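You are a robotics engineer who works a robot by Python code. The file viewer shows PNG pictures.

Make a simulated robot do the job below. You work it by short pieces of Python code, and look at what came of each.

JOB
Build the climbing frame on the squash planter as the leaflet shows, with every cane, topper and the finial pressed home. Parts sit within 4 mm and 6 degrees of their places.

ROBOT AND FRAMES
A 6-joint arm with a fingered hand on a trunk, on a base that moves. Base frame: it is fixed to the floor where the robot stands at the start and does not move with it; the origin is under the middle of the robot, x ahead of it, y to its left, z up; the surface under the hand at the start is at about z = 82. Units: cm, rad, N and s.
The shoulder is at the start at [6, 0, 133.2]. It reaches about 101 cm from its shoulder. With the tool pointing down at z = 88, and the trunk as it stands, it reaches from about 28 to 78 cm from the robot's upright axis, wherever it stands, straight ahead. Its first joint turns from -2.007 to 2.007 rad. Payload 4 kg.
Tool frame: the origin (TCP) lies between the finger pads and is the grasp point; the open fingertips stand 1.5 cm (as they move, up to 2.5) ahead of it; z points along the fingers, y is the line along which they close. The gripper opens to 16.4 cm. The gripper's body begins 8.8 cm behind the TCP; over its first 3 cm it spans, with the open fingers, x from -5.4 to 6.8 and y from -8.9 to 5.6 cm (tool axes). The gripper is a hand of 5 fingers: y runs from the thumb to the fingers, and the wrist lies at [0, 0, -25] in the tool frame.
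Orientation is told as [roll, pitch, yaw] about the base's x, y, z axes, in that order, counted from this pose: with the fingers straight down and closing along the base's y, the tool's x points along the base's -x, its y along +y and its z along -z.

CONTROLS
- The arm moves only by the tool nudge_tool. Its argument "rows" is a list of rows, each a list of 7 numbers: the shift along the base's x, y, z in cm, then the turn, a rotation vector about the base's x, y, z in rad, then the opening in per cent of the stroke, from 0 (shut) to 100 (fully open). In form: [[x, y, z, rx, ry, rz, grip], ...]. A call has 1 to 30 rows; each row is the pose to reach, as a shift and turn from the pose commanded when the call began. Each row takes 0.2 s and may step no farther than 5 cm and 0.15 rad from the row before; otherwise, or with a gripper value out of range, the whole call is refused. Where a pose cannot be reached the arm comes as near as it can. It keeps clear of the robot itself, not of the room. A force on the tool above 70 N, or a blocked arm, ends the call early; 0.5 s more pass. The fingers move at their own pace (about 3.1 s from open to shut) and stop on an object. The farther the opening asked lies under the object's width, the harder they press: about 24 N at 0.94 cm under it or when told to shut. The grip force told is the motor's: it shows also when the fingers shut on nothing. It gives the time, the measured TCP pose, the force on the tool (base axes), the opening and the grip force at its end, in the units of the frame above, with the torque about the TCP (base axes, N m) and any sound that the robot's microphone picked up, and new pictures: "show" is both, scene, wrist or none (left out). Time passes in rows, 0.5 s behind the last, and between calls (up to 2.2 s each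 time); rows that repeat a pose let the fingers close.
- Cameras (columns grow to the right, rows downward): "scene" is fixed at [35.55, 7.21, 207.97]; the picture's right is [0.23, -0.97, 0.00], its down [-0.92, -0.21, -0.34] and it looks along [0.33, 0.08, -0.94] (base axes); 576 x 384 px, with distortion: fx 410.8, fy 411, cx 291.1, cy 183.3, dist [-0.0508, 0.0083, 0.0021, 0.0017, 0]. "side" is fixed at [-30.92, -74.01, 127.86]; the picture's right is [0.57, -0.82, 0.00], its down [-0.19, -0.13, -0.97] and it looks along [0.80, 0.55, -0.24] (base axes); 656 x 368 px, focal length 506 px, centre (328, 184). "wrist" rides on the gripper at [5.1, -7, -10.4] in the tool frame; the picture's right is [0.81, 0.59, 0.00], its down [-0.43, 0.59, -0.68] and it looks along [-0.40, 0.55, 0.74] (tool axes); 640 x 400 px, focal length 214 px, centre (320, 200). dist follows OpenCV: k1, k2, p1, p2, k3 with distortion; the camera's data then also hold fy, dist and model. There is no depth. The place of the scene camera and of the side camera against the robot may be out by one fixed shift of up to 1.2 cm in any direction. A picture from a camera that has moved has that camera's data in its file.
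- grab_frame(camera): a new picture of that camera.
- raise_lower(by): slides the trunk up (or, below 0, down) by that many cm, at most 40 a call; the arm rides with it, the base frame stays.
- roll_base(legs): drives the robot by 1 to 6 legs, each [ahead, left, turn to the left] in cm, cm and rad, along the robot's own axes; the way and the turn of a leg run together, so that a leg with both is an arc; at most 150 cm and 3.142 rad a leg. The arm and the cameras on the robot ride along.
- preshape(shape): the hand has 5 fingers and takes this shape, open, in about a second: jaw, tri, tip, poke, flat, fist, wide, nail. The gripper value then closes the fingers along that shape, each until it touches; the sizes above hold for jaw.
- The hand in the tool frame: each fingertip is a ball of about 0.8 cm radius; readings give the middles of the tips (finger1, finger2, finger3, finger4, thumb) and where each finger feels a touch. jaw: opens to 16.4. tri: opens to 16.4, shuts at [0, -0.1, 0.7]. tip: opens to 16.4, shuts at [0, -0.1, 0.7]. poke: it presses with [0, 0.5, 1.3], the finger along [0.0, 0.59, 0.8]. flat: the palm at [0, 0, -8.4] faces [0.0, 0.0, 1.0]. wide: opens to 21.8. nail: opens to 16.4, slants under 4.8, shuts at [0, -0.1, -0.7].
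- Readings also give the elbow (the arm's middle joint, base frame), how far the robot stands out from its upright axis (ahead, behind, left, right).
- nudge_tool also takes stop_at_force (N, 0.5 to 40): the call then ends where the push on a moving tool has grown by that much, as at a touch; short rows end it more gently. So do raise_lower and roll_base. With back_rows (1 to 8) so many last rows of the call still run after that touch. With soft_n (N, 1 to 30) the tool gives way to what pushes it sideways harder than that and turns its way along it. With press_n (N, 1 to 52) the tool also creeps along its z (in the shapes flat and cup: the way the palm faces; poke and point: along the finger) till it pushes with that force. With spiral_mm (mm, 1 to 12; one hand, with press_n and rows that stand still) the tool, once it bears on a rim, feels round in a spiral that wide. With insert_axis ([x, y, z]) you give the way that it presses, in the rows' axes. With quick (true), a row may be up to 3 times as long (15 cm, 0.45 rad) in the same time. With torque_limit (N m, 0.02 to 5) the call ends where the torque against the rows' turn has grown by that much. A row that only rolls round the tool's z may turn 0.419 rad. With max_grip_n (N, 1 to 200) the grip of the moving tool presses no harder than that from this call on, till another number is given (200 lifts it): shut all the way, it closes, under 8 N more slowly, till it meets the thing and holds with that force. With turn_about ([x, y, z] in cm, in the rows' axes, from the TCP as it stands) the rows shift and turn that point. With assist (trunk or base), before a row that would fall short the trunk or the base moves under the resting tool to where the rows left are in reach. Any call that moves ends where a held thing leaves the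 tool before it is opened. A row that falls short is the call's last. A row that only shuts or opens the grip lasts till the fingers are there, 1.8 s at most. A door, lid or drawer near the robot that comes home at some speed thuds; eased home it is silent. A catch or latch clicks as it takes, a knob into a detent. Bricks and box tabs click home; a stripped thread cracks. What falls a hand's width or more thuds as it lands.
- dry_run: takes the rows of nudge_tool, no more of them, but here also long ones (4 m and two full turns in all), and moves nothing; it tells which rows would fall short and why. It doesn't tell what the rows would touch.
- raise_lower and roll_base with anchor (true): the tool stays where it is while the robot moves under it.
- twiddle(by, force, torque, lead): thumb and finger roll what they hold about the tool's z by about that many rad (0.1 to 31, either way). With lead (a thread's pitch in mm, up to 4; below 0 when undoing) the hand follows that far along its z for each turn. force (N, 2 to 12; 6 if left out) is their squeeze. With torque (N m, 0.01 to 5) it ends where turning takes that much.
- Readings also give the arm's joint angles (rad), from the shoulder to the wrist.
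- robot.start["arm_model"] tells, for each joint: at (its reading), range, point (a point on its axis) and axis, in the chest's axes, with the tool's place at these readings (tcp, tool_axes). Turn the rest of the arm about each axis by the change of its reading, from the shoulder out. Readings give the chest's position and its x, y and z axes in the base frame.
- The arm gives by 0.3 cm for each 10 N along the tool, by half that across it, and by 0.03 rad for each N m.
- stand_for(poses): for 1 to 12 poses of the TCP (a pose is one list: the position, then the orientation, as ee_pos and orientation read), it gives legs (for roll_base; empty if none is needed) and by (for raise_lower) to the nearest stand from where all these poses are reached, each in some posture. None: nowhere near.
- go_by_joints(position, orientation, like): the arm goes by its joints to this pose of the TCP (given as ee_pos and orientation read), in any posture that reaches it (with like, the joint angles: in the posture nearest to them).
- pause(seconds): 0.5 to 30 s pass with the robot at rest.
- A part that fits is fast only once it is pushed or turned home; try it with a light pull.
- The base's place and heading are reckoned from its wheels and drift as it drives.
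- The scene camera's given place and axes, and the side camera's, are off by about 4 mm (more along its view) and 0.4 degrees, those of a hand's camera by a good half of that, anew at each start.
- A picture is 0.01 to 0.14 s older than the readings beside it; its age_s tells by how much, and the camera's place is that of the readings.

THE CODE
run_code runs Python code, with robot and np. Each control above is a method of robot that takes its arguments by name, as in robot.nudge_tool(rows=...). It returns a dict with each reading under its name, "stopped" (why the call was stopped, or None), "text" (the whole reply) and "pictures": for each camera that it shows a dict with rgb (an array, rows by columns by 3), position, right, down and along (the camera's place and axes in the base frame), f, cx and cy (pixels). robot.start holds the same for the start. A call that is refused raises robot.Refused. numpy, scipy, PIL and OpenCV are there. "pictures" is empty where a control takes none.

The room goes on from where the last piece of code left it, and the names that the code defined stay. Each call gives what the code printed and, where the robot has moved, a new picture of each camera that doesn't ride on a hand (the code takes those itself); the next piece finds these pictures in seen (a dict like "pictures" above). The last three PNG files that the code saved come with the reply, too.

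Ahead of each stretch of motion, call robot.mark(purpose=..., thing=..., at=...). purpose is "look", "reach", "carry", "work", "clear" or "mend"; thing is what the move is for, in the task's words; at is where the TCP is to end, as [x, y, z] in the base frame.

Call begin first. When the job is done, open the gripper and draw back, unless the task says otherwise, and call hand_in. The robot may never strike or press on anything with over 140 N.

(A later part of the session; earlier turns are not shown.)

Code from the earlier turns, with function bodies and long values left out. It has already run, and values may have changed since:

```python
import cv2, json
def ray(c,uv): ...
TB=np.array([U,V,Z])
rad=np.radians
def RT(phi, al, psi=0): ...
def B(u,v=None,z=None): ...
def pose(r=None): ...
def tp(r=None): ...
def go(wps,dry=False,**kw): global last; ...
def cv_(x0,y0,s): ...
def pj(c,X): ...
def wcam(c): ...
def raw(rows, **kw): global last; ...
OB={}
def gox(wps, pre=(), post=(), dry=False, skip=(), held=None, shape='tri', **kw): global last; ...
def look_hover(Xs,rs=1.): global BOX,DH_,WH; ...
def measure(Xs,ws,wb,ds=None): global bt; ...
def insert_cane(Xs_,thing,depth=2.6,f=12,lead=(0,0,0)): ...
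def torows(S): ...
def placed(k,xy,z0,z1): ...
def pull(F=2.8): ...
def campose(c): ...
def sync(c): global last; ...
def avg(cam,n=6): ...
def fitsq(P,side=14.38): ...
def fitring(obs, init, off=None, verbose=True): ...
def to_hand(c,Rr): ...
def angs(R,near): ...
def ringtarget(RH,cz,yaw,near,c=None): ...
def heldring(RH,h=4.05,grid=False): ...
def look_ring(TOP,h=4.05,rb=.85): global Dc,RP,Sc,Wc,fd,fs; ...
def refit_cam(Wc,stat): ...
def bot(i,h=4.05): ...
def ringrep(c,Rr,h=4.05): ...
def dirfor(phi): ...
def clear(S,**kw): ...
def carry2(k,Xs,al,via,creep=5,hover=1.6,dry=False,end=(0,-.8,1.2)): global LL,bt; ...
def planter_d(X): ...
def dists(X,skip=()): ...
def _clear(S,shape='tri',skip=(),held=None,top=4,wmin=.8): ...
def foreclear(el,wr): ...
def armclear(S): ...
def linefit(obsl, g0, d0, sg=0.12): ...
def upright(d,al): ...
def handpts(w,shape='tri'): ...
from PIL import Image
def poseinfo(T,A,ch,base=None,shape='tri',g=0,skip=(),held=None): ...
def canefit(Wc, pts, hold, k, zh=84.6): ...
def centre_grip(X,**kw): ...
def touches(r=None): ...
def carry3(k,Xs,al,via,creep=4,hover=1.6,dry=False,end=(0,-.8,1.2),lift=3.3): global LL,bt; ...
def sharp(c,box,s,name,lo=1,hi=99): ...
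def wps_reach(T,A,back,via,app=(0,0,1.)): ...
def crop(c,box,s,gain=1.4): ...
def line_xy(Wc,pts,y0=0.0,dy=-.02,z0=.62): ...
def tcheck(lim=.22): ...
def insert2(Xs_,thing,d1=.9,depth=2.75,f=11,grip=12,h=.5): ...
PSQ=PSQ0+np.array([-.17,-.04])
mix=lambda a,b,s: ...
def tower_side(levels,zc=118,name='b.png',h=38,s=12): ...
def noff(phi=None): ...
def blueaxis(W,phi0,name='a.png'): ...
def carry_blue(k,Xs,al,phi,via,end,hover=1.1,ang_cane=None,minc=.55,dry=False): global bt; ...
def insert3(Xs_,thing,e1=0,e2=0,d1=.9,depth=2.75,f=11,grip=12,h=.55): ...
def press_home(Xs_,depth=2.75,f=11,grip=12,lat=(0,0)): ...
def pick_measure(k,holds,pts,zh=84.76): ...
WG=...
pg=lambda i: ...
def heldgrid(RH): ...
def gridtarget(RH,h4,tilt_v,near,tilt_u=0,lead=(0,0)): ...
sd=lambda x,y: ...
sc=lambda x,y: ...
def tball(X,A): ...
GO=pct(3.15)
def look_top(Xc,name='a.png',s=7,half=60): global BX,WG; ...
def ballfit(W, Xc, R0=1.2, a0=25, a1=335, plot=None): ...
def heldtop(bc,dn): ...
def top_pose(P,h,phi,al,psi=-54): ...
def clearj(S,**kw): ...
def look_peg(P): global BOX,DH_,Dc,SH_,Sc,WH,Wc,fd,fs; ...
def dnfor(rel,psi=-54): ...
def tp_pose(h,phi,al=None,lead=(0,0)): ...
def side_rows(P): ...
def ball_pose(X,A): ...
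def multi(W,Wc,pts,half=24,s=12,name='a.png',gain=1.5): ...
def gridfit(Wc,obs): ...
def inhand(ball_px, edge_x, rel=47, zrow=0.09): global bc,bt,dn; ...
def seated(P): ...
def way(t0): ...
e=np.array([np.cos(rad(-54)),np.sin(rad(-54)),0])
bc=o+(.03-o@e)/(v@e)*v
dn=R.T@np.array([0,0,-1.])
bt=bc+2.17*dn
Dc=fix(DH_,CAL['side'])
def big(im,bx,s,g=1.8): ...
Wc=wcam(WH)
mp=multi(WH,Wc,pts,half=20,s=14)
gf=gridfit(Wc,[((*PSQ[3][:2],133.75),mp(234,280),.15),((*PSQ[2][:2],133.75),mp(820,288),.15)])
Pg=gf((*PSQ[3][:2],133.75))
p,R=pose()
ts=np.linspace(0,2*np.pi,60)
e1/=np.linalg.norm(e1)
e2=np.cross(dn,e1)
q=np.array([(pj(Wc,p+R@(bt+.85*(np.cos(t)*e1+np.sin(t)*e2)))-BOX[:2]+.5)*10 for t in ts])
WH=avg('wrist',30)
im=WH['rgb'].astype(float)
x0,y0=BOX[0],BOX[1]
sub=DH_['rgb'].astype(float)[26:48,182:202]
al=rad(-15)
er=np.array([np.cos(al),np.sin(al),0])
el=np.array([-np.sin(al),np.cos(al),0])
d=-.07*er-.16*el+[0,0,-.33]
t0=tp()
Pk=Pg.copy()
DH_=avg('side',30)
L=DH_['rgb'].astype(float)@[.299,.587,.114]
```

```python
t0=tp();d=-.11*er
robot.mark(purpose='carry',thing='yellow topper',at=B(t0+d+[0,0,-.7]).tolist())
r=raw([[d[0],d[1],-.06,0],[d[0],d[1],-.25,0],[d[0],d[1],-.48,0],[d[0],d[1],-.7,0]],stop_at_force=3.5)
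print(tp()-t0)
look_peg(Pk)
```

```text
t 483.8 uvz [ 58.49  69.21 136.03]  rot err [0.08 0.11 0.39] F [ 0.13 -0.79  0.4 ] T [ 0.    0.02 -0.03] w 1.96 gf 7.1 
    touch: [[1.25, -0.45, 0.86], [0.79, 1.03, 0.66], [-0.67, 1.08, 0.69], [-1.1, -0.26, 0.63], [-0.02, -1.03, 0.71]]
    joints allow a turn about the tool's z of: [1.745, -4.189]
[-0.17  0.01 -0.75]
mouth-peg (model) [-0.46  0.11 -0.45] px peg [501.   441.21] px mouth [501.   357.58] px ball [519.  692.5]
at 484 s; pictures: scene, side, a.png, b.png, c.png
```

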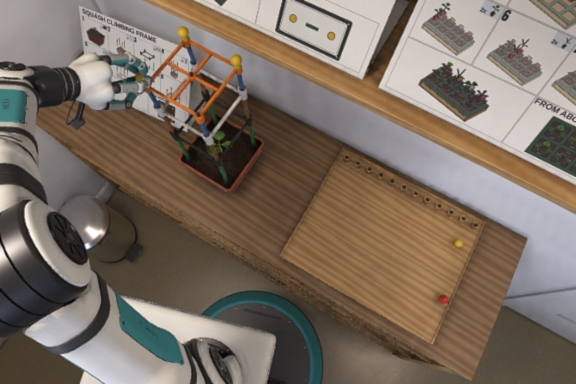

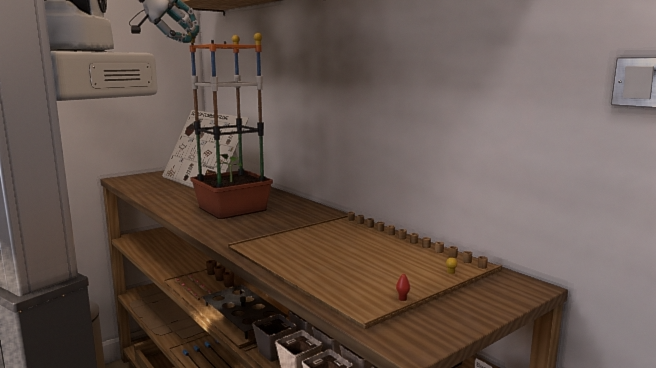

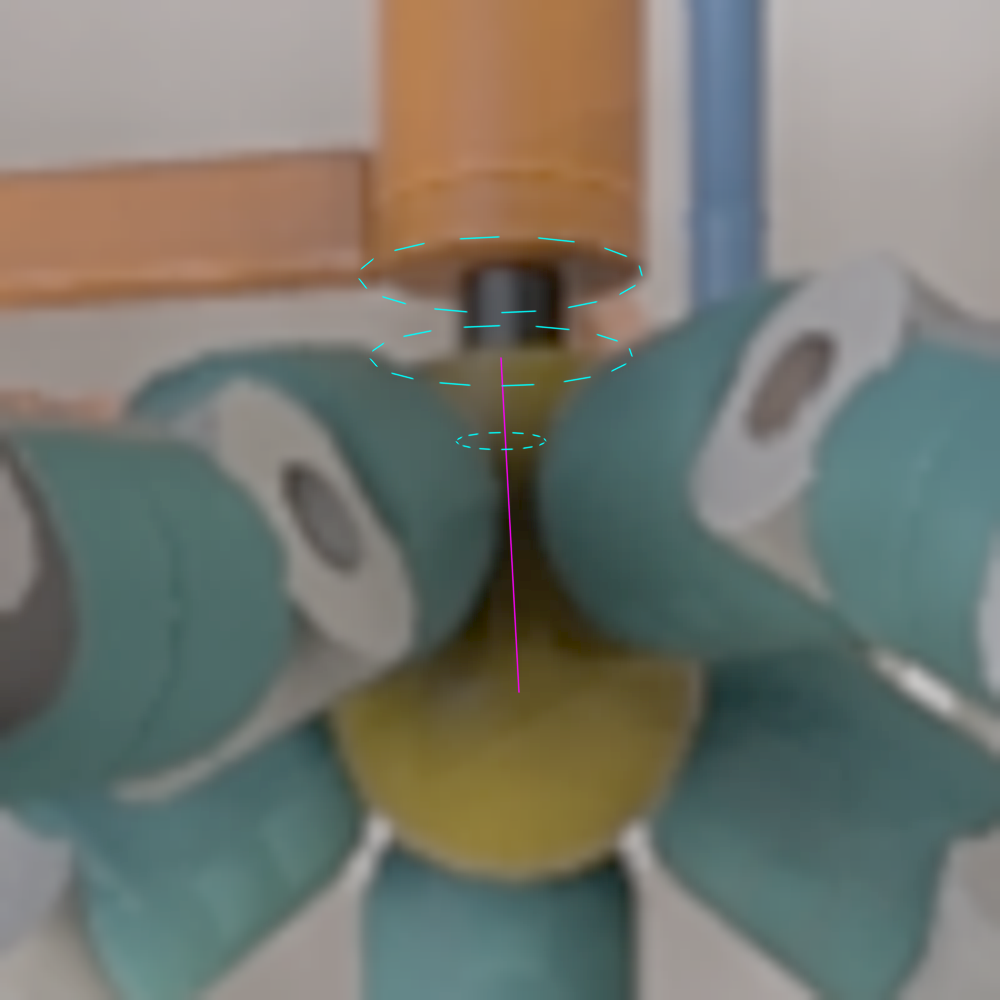

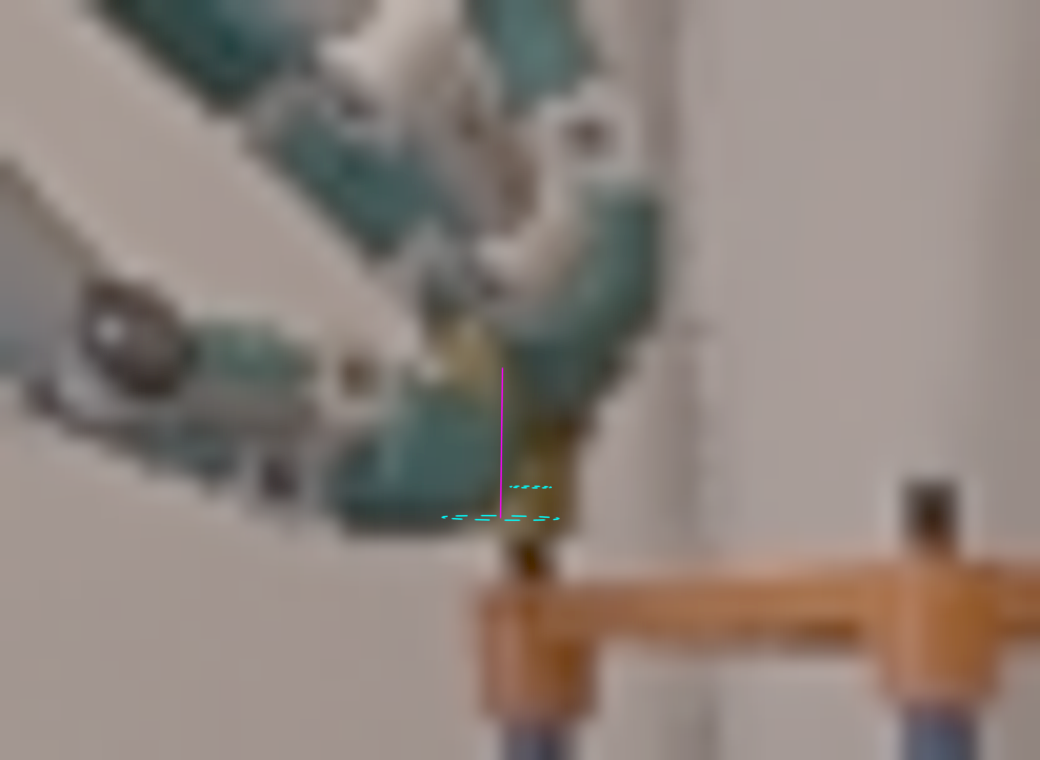

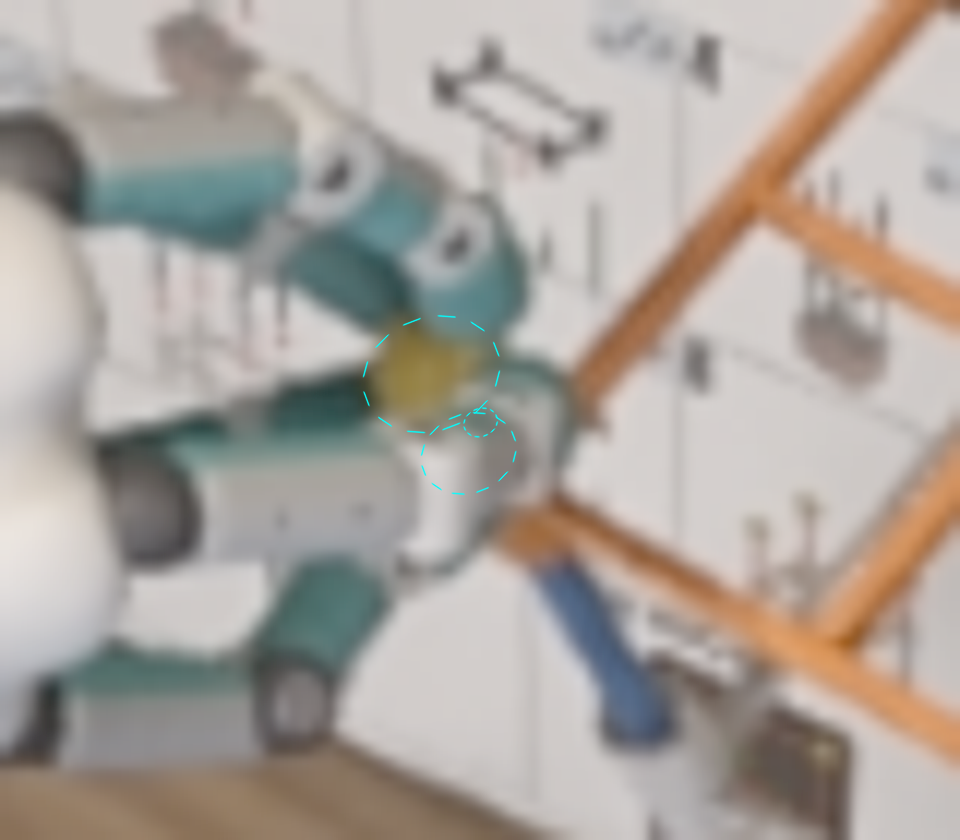

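```python
t0=tp()
robot.mark(purpose='work',thing='yellow topper',at=B(t0+[0,0,-.75]).tolist())
r=raw([[.03,-.01,-.35,0],[.05,-.02,-.65,0],[.05,-.02,-.88,0],[.05,-.02,-1.08,0]],stop_at_force=11)
print(tp()-t0)
look_peg(Pk)
```

```text
t 485.1 uvz [ 58.47  69.13 135.31]  rot err [ 0.1  -0.25  0.34] F [-0.18  0.26  7.  ] T [-0.02 -0.11  0.02] w 1.97 gf 7.0 
    touch: [[1.19, -0.48, 1.04], [0.75, 1.13, 0.57], [-0.84, 0.99, 0.69], [-1.23, -0.3, 0.64], [0.01, -1.06, 0.67]]
    joints allow a turn about the tool's z of: [1.745, -4.189]
    heard: snap
[ 0.   -0.08 -0.79]
mouth-peg (model) [-0.43  0.09 -1.26] px peg [505.07 500.4 ] px mouth [501.   297.58] px ball [519.  632.5]
at 485 s; pictures: scene, side, a.png, b.png, c.png
```

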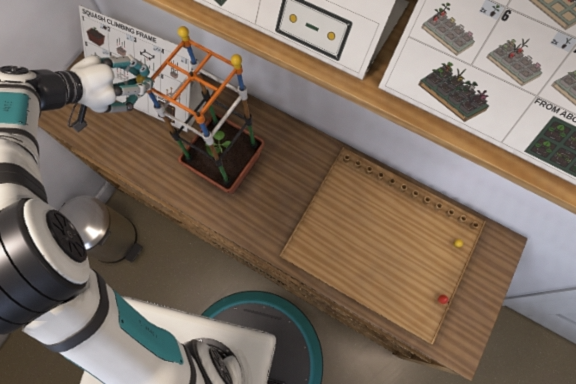

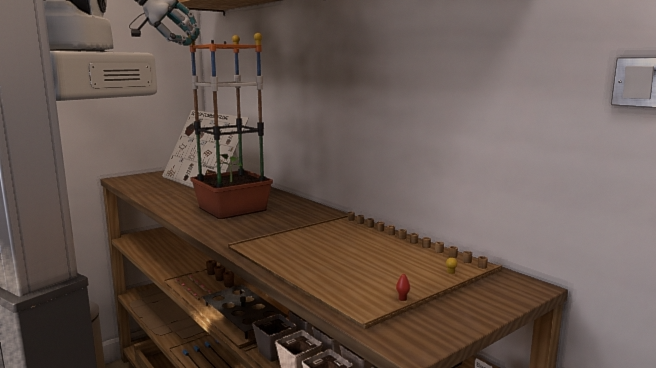

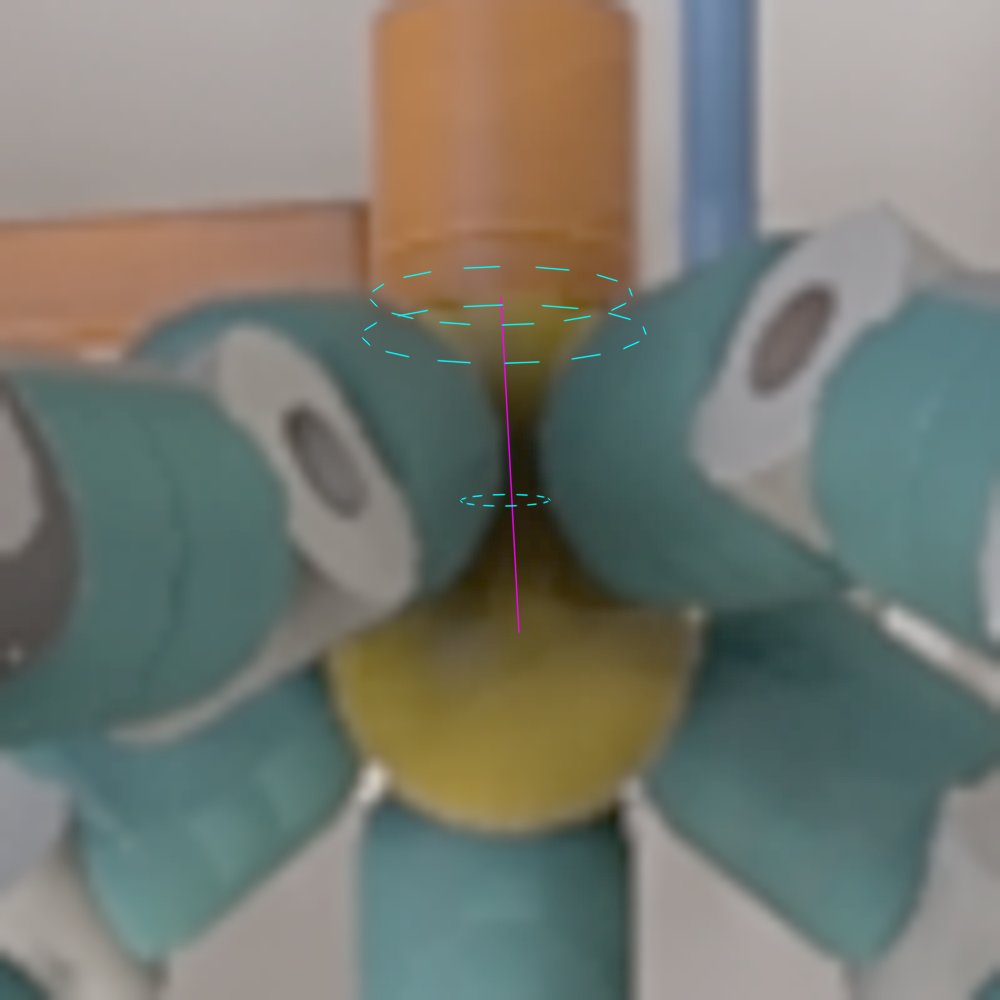

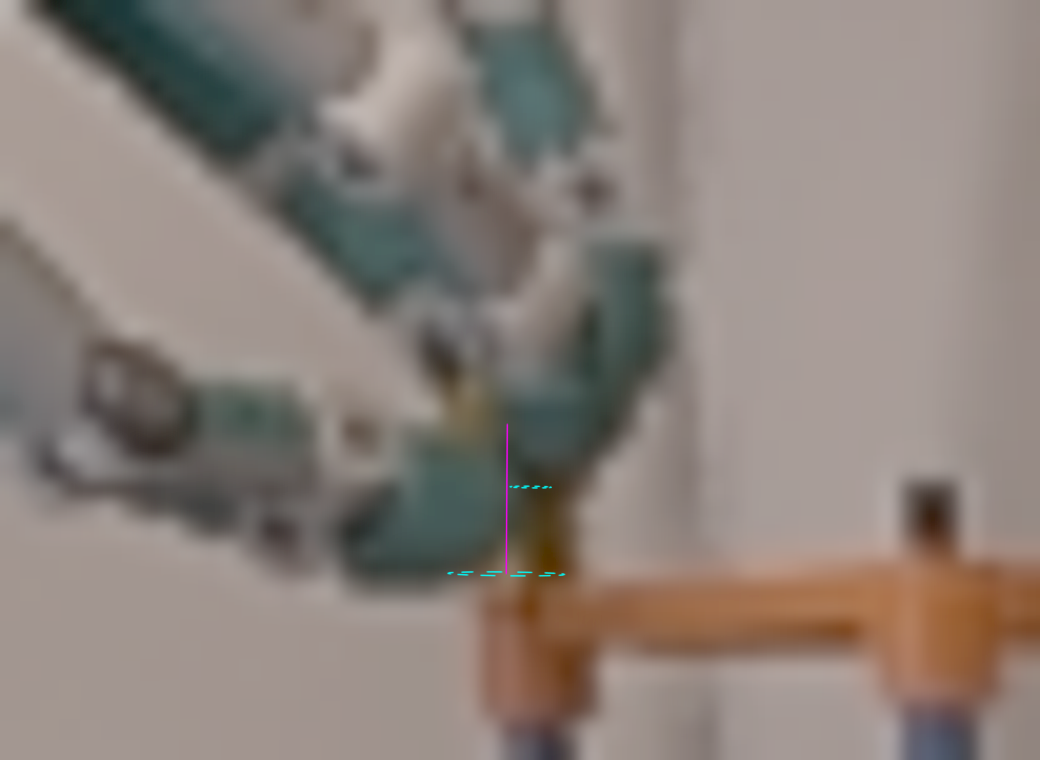

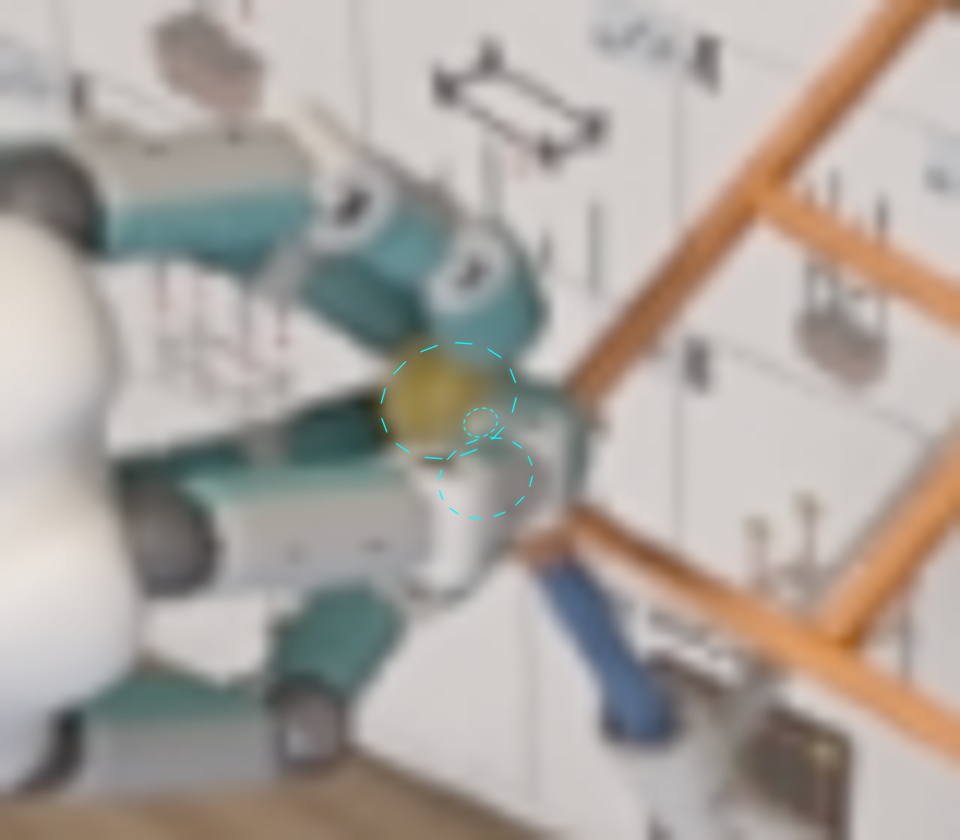

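```python
p,R=pose();S4=TB@(p+R@bc);print(S4);OB['y4']=seated(S4)
A=(47,-55,-54);Xc=np.array([78.7,-15.55,84.95]);TG=tball(Xc,A);zz=TB@RT(*A)[:,2];S1=TG-3*zz+[0,0,3.2]
hd=er.copy()
def way(t0):
    return [(t0-1.9*hd+[0,0,2.0],None,None,1.5),(t0+[-1.5,-5,5],(47,-20,-54),None),((60,47,140),(47,-26,-54),None),((63,32,127),(47,-32,-54),None),((70,3,101),(47,-48,-54),None),(S1,A,None)]
robot.mark(purpose='clear',thing='yellow topper',at=B(tp()+[0,0,.4]).tolist())
r=raw([[0,0,.35,0],[0,0,.6,GO],[0,0,.7,GO],[0,0,.7,GO]])
W=way(tp());S=gox(W,dry=True,shape='jaw');cl=clear(S[4:],shape='jaw');print(cl)
c0=clear(S[:5],shape='jaw');print(c0)
assert cl[0][1][0]>1.5 and c0[0][1][0]>.2 and r['grip_width']>2.7
robot.mark(purpose='reach',thing='yellow topper',at=B(S1).tolist())
r=gox(W,shape='jaw')
look_top(Xc)
o,v,ar=ballfit(WG,Xc);X1=TB@(o+v*1.185/ar);print(X1,TB@(o+v*(84.95-o[2])/v[2]))
```

```text
[ 59.02  69.14 134.75]
t 486.4 uvz [ 58.56  69.14 135.71]  rot err [ 0.06 -0.1   0.32] F [-0.22  0.04  0.1 ] T [-0.    0.01  0.01] w 3.14 gf 0.1 
    joints allow a turn about the tool's z of: [1.745, -4.189]
rows 28 maxdq 0.15 lim [1.13 0.3  0.16 0.45 0.28 0.67] j6 [0.47 1.13] clear [('y4', (0.51, 1, 0.0)), ('o', (1.85, 1, 0.0)), ('b2', (2.71, 1, 0.0)), ('y3', (3.13, 5, 27.0)), ('forearm-shelf', (13.31, 0, 0))]
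[('y3', (3.13, 5, 23.0)), ('o', (3.9, 1, 1.0)), ('b3', (5.35, 1, 1.0)), ('board', (5.42, 1, 23.0)), ('forearm-shelf', (13.31, 0, 0))]
[('y4', (0.51, 1, 0.0)), ('o', (1.85, 1, 0.0)), ('b2', (2.71, 1, 0.0)), ('b3', (5.79, 5, 4.0)), ('forearm-shelf', (22.06, 0, 0))]
rows 28 maxdq 0.15 lim [1.13 0.3  0.16 0.45 0.28 0.67] j6 [0.47 1.13] clear [('y4', (0.51, 1, 0.0)), ('o', (1.85, 1, 0.0)), ('b2', (2.71, 1, 0.0)), ('y3', (3.13, 5, 27.0)), ('forearm-shelf', (13.31, 0, 0))]
t 493.0 uvz [ 77.2  -13.5   90.59] err [ 0.03 -0.13 -0.04] rot err [ 0.19 -0.08  0.03] F [ 0.   0.  -0.7] T [ 0.01  0.03 -0.01] w 3.05 gf 0.1 
    joints allow a turn about the tool's z of: [0.873, -5.061]
n 26 rms 0.037 radius at that range 1.231 range 17.29
[ 78.21 -15.11  85.08] [ 78.41 -15.39  84.95]
at 493 s; pictures: scene, side, a.png
```

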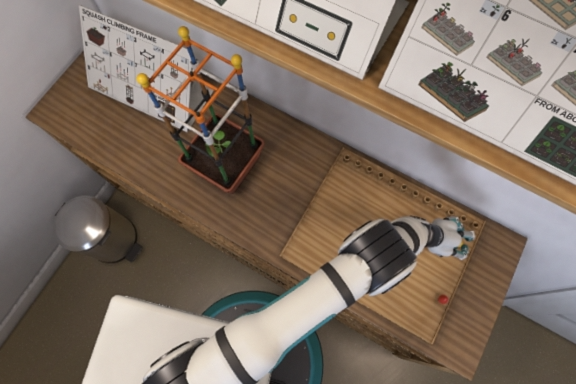

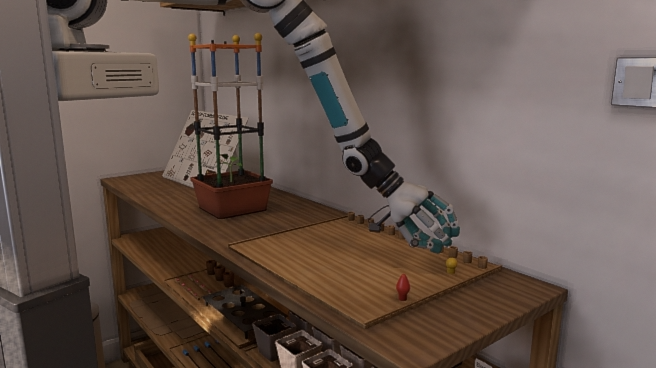

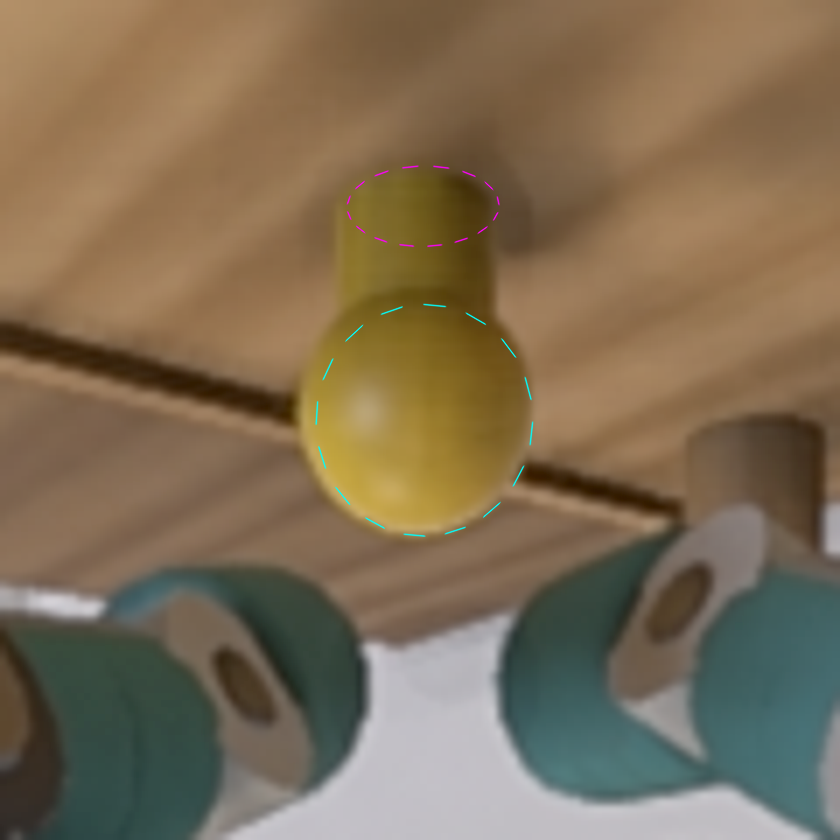

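```python
X=np.array([78.52,-15.52,84.97])
TG=tball(X+[0,0,.33],A)
robot.mark(purpose='reach',thing='yellow topper',at=B(TG).tolist())
r=gox([(TG-1.2*zz+[0,0,.9],None,None),(TG,None,None)],shape='jaw',skip=('y3',),vmax=1.5,blend=1,stop_at_force=3)
look_top(X)
p,R=pose();print('in tool',R.T@(B(X)-p))
```

```text
rows 4 maxdq 0.06 lim [1.19 1.15 1.06 0.61 0.94 0.96] j6 [0.44 0.47] clear [('board', (0.52, 1, 3.0)), ('wall', (9.81, 2, 3.0)), ('red', (10.14, 5, 1.7)), ('forearm-shelf', (14.73, 0, 0)), ('shelf', (36.43, 6, 0.0))]
t 495.6 uvz [ 78.17 -15.14  85.77] err [-0.08 -0.01  0.03] rot err [-0.23 -0.02 -0.08] F [-0.27  0.55 -0.2 ] T [-0.04  0.01  0.01] w 3.05 gf 0.0 
    joints allow a turn about the tool's z of: [1.047, -4.887]
in tool [ 0.14 -0.17  0.87]
at 496 s; pictures: scene, side, a.png
```

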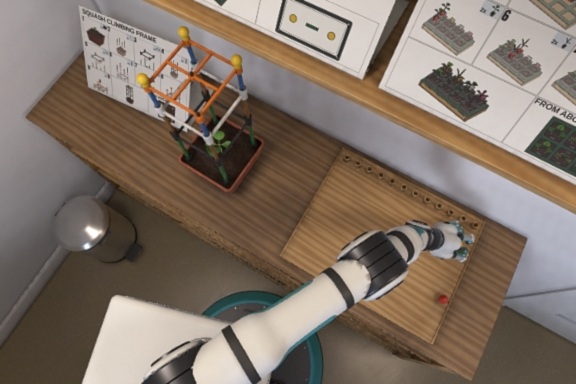

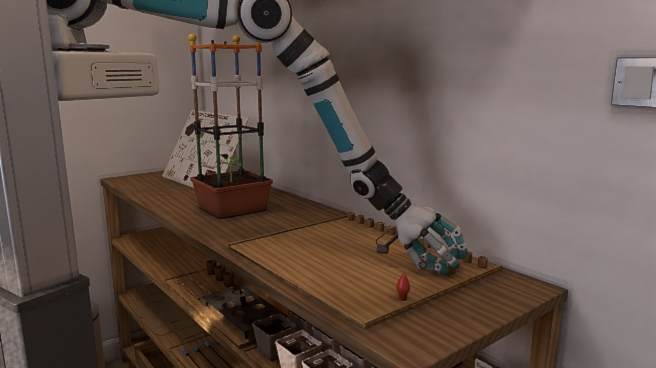

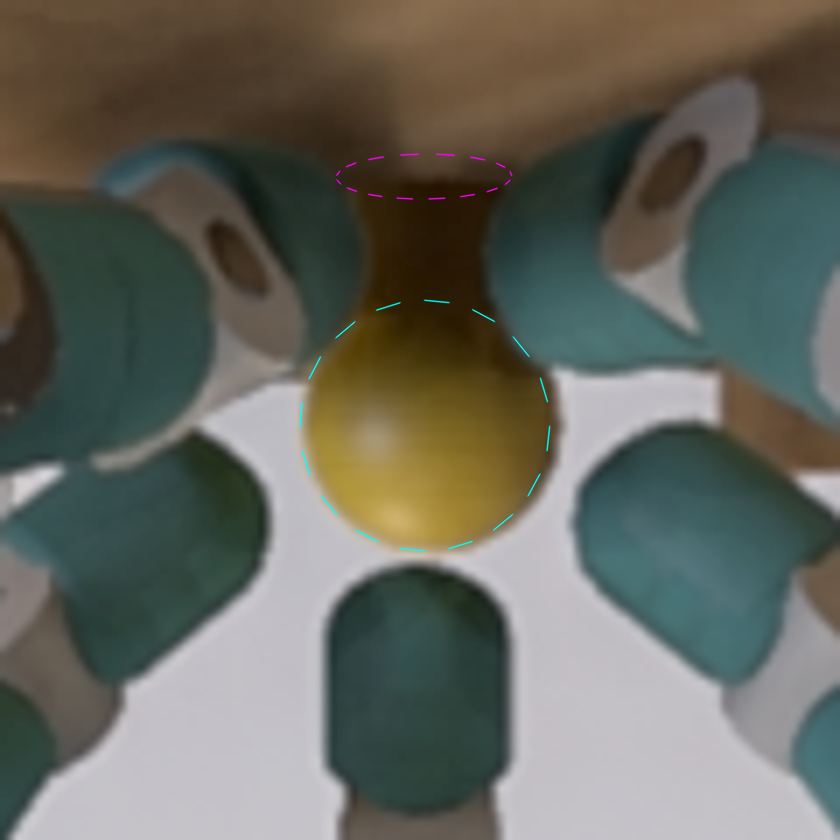

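```python
Wc_=wcam(WG);o,v=ray(Wc_,cv_(BX[0],BX[1],7)(433,425));Xb=o+v*14.15;p,R=pose();print(TB@Xb,R.T@(Xb-p))
d=TB@(Xb-p-R@np.array([.06,.02,.64]));print(d)
robot.mark(purpose='reach',thing='yellow topper',at=B(tp()+d).tolist())
r=raw([[d[0]*.5,d[1]*.5,d[2]*.2,GO*.75],[d[0],d[1],d[2]*.7,0],[*d,0],[*d,0],[*d,0],[*d,0]],max_grip_n=7)
look_top(TB@Xb)
```

```text
[ 78.63 -15.53  84.95] [ 0.19 -0.09  0.94]
[ 0.09 -0.06 -0.32]
t 497.2 uvz [ 78.3  -15.17  85.5 ]  rot err [-0.19 -0.06 -0.08] F [-1.31  1.59  2.9 ] T [ 0.02 -0.01  0.  ] w 2.08 gf 6.9 
    mean force: [0.68, 1.44, 3.02]
    touch: [[1.16, -0.67, 1.33], [0.75, 0.94, 0.61], [-0.74, 1.14, 0.78], [-1.21, -0.42, 0.58], [0.05, -1.12, 0.83]]
    joints allow a turn about the tool's z of: [1.047, -4.887]
at 497 s; pictures: scene, side, a.png
```

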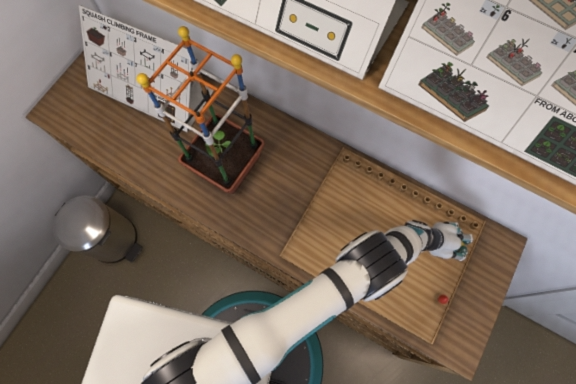

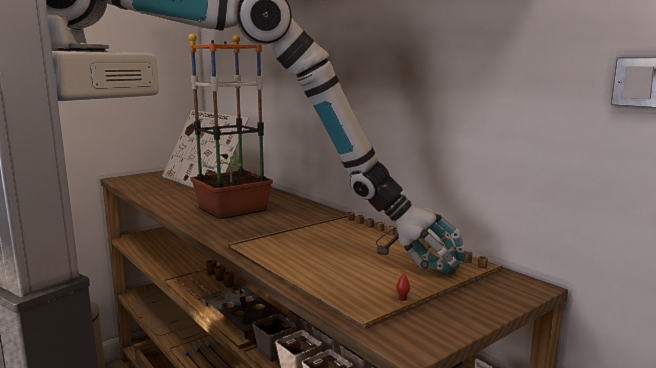

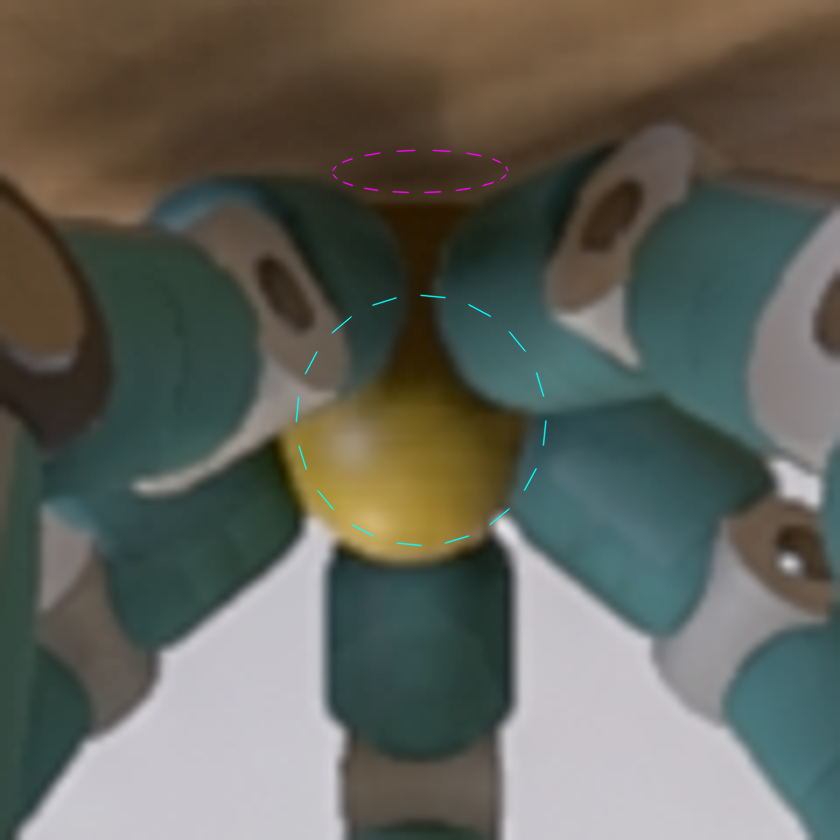

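```python
p,R=pose();o,v=ray(wcam(WG),cv_(BX[0],BX[1],7)(410,434));o=R.T@(o-p);v=R.T@v
bc=o+(.0-o@e)/(v@e)*v;dn=R.T@np.array([0,0,-1.]);bt=bc+2.15*dn;print(bc,dn,bt)
del OB['y3']
P3=np.array(PSQ[2][:2])+[-.25,-.25];PEG=133.75
TH,AH=top_pose(P3,.55,47.5,-20);t0=tp()
W=[(t0+[-.3,.5,3],None,None,2),((71,3,101),(47,-48,-54),None),((63,32,127),(47,-32,-54),None),((59.5,46,138),(47,-25,-54),None),(TH+[0,-1.8,1.8],AH,None,2.5),(TH,AH,None,1.2)]
S=gox(W,dry=True,shape='jaw',held=heldtop(bc,dn));cl=clear(S[2:-2],shape='jaw',held=heldtop(bc,dn));print(cl)
assert cl[0][1][0]>1.5
robot.mark(purpose='carry',thing='yellow topper',at=B(TH).tolist())
r=gox(W,shape='jaw',held=heldtop(bc,dn))
look_peg(P3)
DH_=avg('side',30);L=DH_['rgb'].astype(float)@[.299,.587,.114];c=pj(Dc,B(*P3,PEG)).round().astype(int);print(c,np.arange(c[0]-6,c[0]+8));print(L[c[1]-9:c[1]+13,c[0]-6:c[0]+8].round().astype(int))
```

```text
[-0.05 -0.03  0.61] [ 0.43 -0.59  0.68] [ 0.88 -1.31  2.08]
rows 26 maxdq 0.17 lim [1.19 0.3  0.16 0.47 0.43 0.69] j6 [0.44 0.99] clear [('o', (0.64, 9, 25.0)), ('board', (1.95, 9, 0.0)), ('b3', (2.06, 9, 25.0)), ('shelf', (8.32, 3, 20.0)), ('forearm-shelf', (12.93, 0, 0))]
[('o', (2.77, 9, 21.0)), ('b3', (4.04, 9, 21.0)), ('board', (6.48, 9, 0.0)), ('shelf', (8.32, 3, 18.0)), ('forearm-shelf', (12.93, 0, 0))]
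rows 26 maxdq 0.17 lim [1.19 0.3  0.16 0.47 0.43 0.69] j6 [0.44 0.99] clear [('o', (0.64, 9, 25.0)), ('board', (1.95, 9, 0.0)), ('b3', (2.06, 9, 25.0)), ('shelf', (8.32, 3, 20.0)), ('forearm-shelf', (12.93, 0, 0))]
t 503.6 uvz [ 58.01  55.01 136.92] err [0.02 0.06 0.05] rot err [-0.12 -0.07 -0.01] F [ 0.1   0.34 -0.8 ] T [-0.03 -0.03 -0.01] w 2.08 gf 6.8 
    touch: [[1.06, -0.71, 1.02], [0.75, 0.93, 0.65], [-0.76, 0.96, 0.72], [-1.19, -0.53, 0.6], [0.02, -1.23, 0.77]]
    joints allow a turn about the tool's z of: [1.571, -4.189]
mouth-peg (model) [-0.05  0.04  0.64] px peg [500.76 356.46] px mouth [504.56 451.3 ] px ball [505.71 780.  ]
[211  38] [205 206 207 208 209 210 211 212 213 214 215 216 217 218]
[[ 70  76  85  50  37  33  32  32  31  31  28  54 100  96]
 [ 43  38  46  40  37  34  32  31  31  29  28  57  99  96]
 [ 46  43  44  40  40  30  26  26  34  29  35  69  97  94]
 [ 44  43  43  41  43  34  26  29  41  37  41  77  95  94]
 [ 46  44  44  44  42  35  33  35  38  39  63  95  95  93]
 [ 44  44  44  45  44  35  37  41  46  49  89  95  93  92]
 [ 41  42  42  44  40  35  38  39  46  52  97  94  93  93]
 [ 34  34  32  34  33  40  35  38  47  55  96  94  93  93]
 [ 34  40  43  50  59  52  48  47  52  58  95  94  94  94]
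 [ 98 112 115 126 126 114 112 100  84  70  94  95  94  95]
 [118 118 118 119 120 121 111 112 109 100  96  94  95  96]
 [116 115 115 115 118 122  64  37  52 111  97  94  94  95]
 [114 114 115 115 119 124  47   7  34 106  97  95  95  95]
 [115 115 116 116 119 124  63  19  35 105  98  96  96  96]
 [118 118 119 120 120 118  71  38  41  91  96 100 100 100]
 [ 93  85  82  82  81  74  76  63  57  57  52  68  68  69]
 [ 67  63  61  60  70  66  74  65  61  61  54  57  52  54]
 [ 67  66  62  62  71  68  77  63  58  55  48  55  53  53]
 [ 54  50  45  39  49  66  79  63  59  54  46  47  49  49]
 [ 72  71  70  68  73  66  77  62  60  55  50  68  72  72]
 [118 119 120 120 105  68  74  63  59  54  53  84  90  90]
 [116 116 115 116 110  73  70  66  62  55  55  79  88  89]]
at 504 s; pictures: scene, side, a.png, b.png, c.png
```

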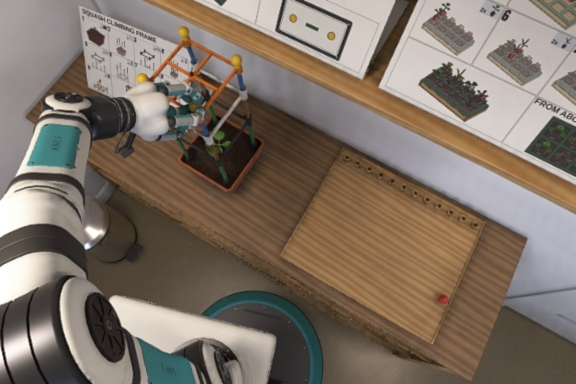

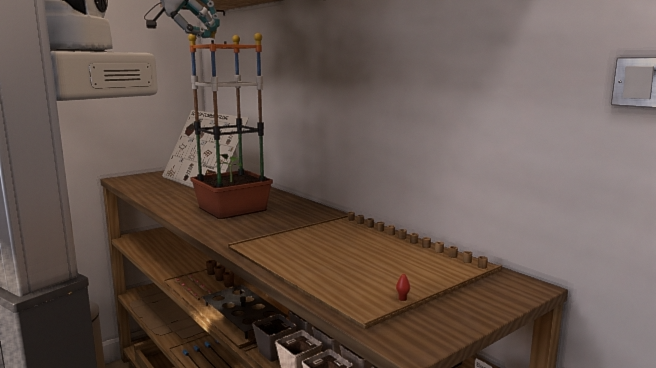

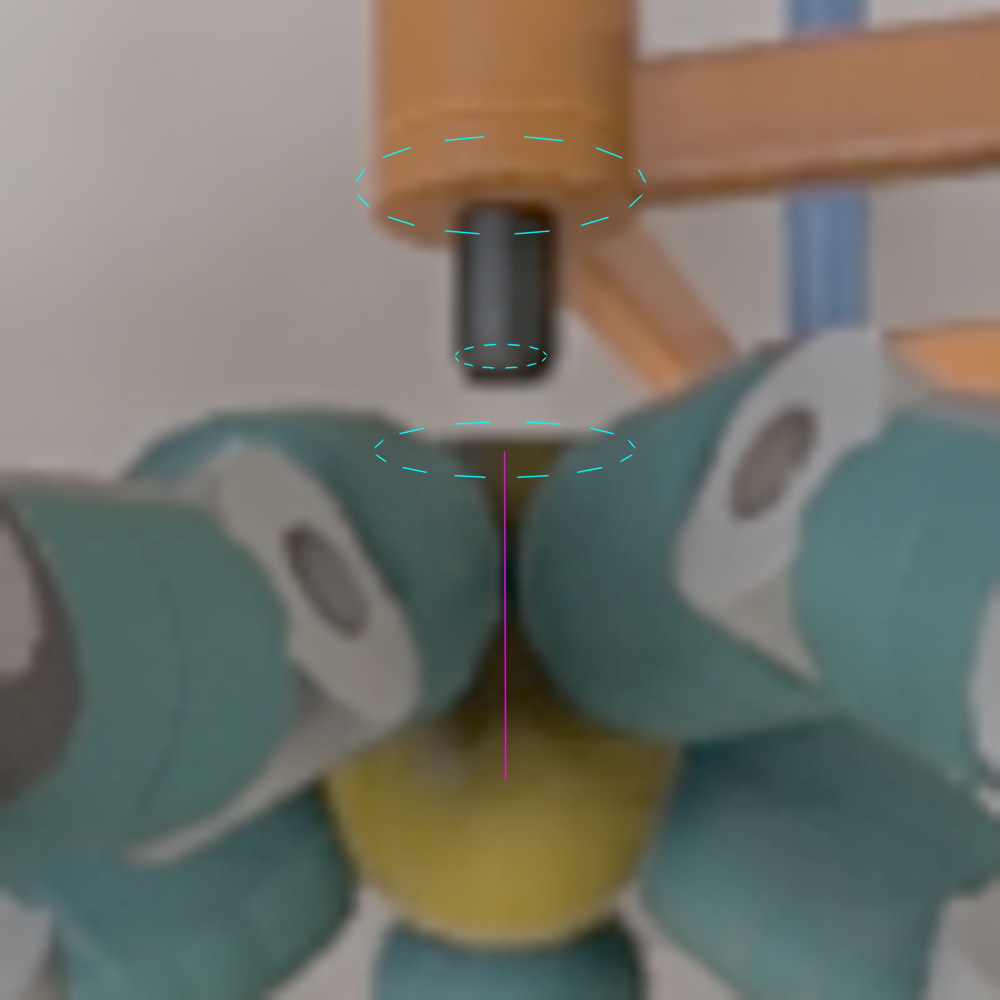

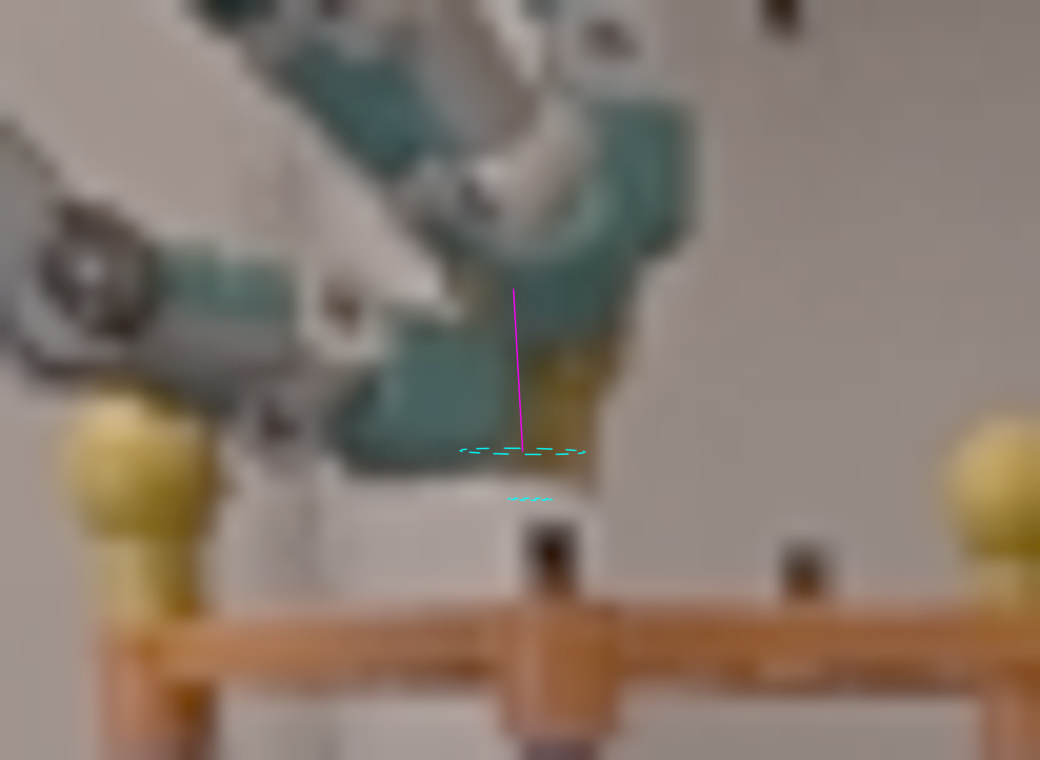

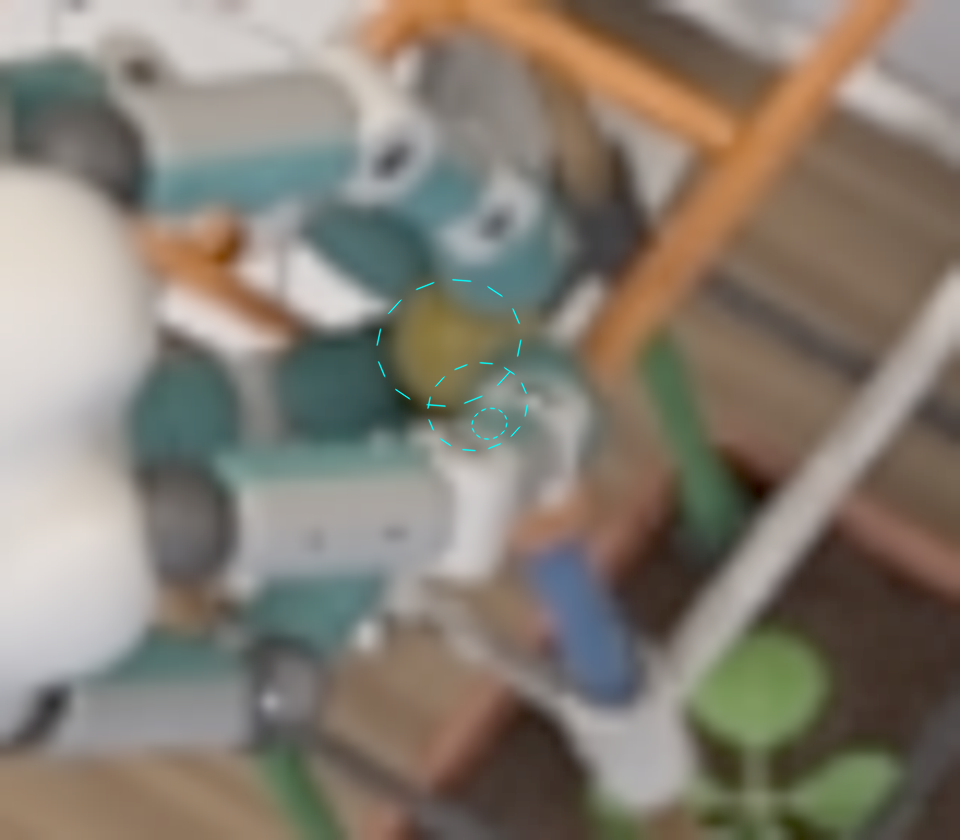

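```python
inhand((505,762),505,rel=56)
p,R=pose();m=TB@(p+R@bt);al=rad(-20);er=np.array([np.cos(al),np.sin(al),0]);el=np.array([-np.sin(al),np.cos(al),0])
Pg=m+.12*er+[0,0,-.47];print(Pg)
T1,A1=tp_pose(.22,53.5)
robot.mark(purpose='carry',thing='yellow topper',at=B(T1).tolist())
r=go([(T1,A1,None)],vmax=1,wmax=.06,stop_at_force=3)
PEG=Pg[2];look_peg(Pg)
def srows(P,up=9,dn_=8):
    D=avg('side',30);L=D['rgb'].astype(float)@[.299,.587,.114];c=pj(Dc,B(*P[:2],PEG)).round().astype(int);print('   ',np.arange(c[0]-6,c[0]+8))
    for y in range(c[1]-up,c[1]+dn_): print(y,L[y,c[0]-6:c[0]+8].round().astype(int))
srows(Pg)
```

```text
bc [-0.03 -0.06  0.77] side lean 0.0 mouth-peg [ -1.14 -14.13   0.54]
[ 58.24  54.82 133.8 ]
t 504.5 uvz [ 57.91  55.14 136.75] err [0.12 0.1  0.09] rot err [ 0.04  0.14 -0.11] F [-0.97 -0.6  -0.1 ] T [-0.02  0.   -0.03] w 2.08 gf 7.3 
    touch: [[1.12, -0.7, 1.09], [0.69, 0.9, 0.67], [-0.82, 0.98, 0.67], [-1.19, -0.51, 0.59], [-0.01, -1.21, 0.81]]
    joints allow a turn about the tool's z of: [1.571, -4.363]
mouth-peg (model) [0.06 0.11 0.29] px peg [495.71 377.68] px mouth [515.  424.5] px ball [515. 762.]
    [204 205 206 207 208 209 210 211 212 213 214 215 216 217]
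29 [120 120  72  67  73  37  27  31  30  30  29  40  92  98]
30 [109 114 108  79  66  48  29  31  31  31  27  36  83  96]
31 [64 50 52 53 53 55 29 29 30 30 29 44 84 96]
32 [67 42 40 43 44 45 23 23 25 29 39 47 91 96]
33 [66 44 44 44 45 45 31 26 31 34 41 57 97 95]
34 [59 43 42 43 41 43 34 35 38 37 48 84 96 94]
35 [53 43 41 42 42 42 34 38 42 44 65 96 95 94]
36 [45 41 40 41 41 41 35 41 41 44 65 96 94 93]
37 [34 34 34 35 33 30 36 43 40 46 66 95 94 93]
38 [22 24 24 28 39 54 62 51 49 58 67 90 93 93]
39 [ 45  46  47  65 100 126 121 102  99  94  94  95  94  95]
40 [124 126 125 121 120 122 125  64  35  48 110  98  93  93]
41 [118 117 117 117 116 119 125  47   7  34 103  97  93  94]
42 [115 114 115 116 117 120 126  62  18  34 102  96  94  95]
43 [114 116 118 119 120 118 119  73  40  44  88  93  97  98]
44 [91 91 83 82 81 77 75 79 68 63 58 52 63 65]
45 [69 67 62 61 61 69 70 79 71 66 63 56 52 48]
at 505 s; pictures: scene, side, a.png, b.png, c.png
```

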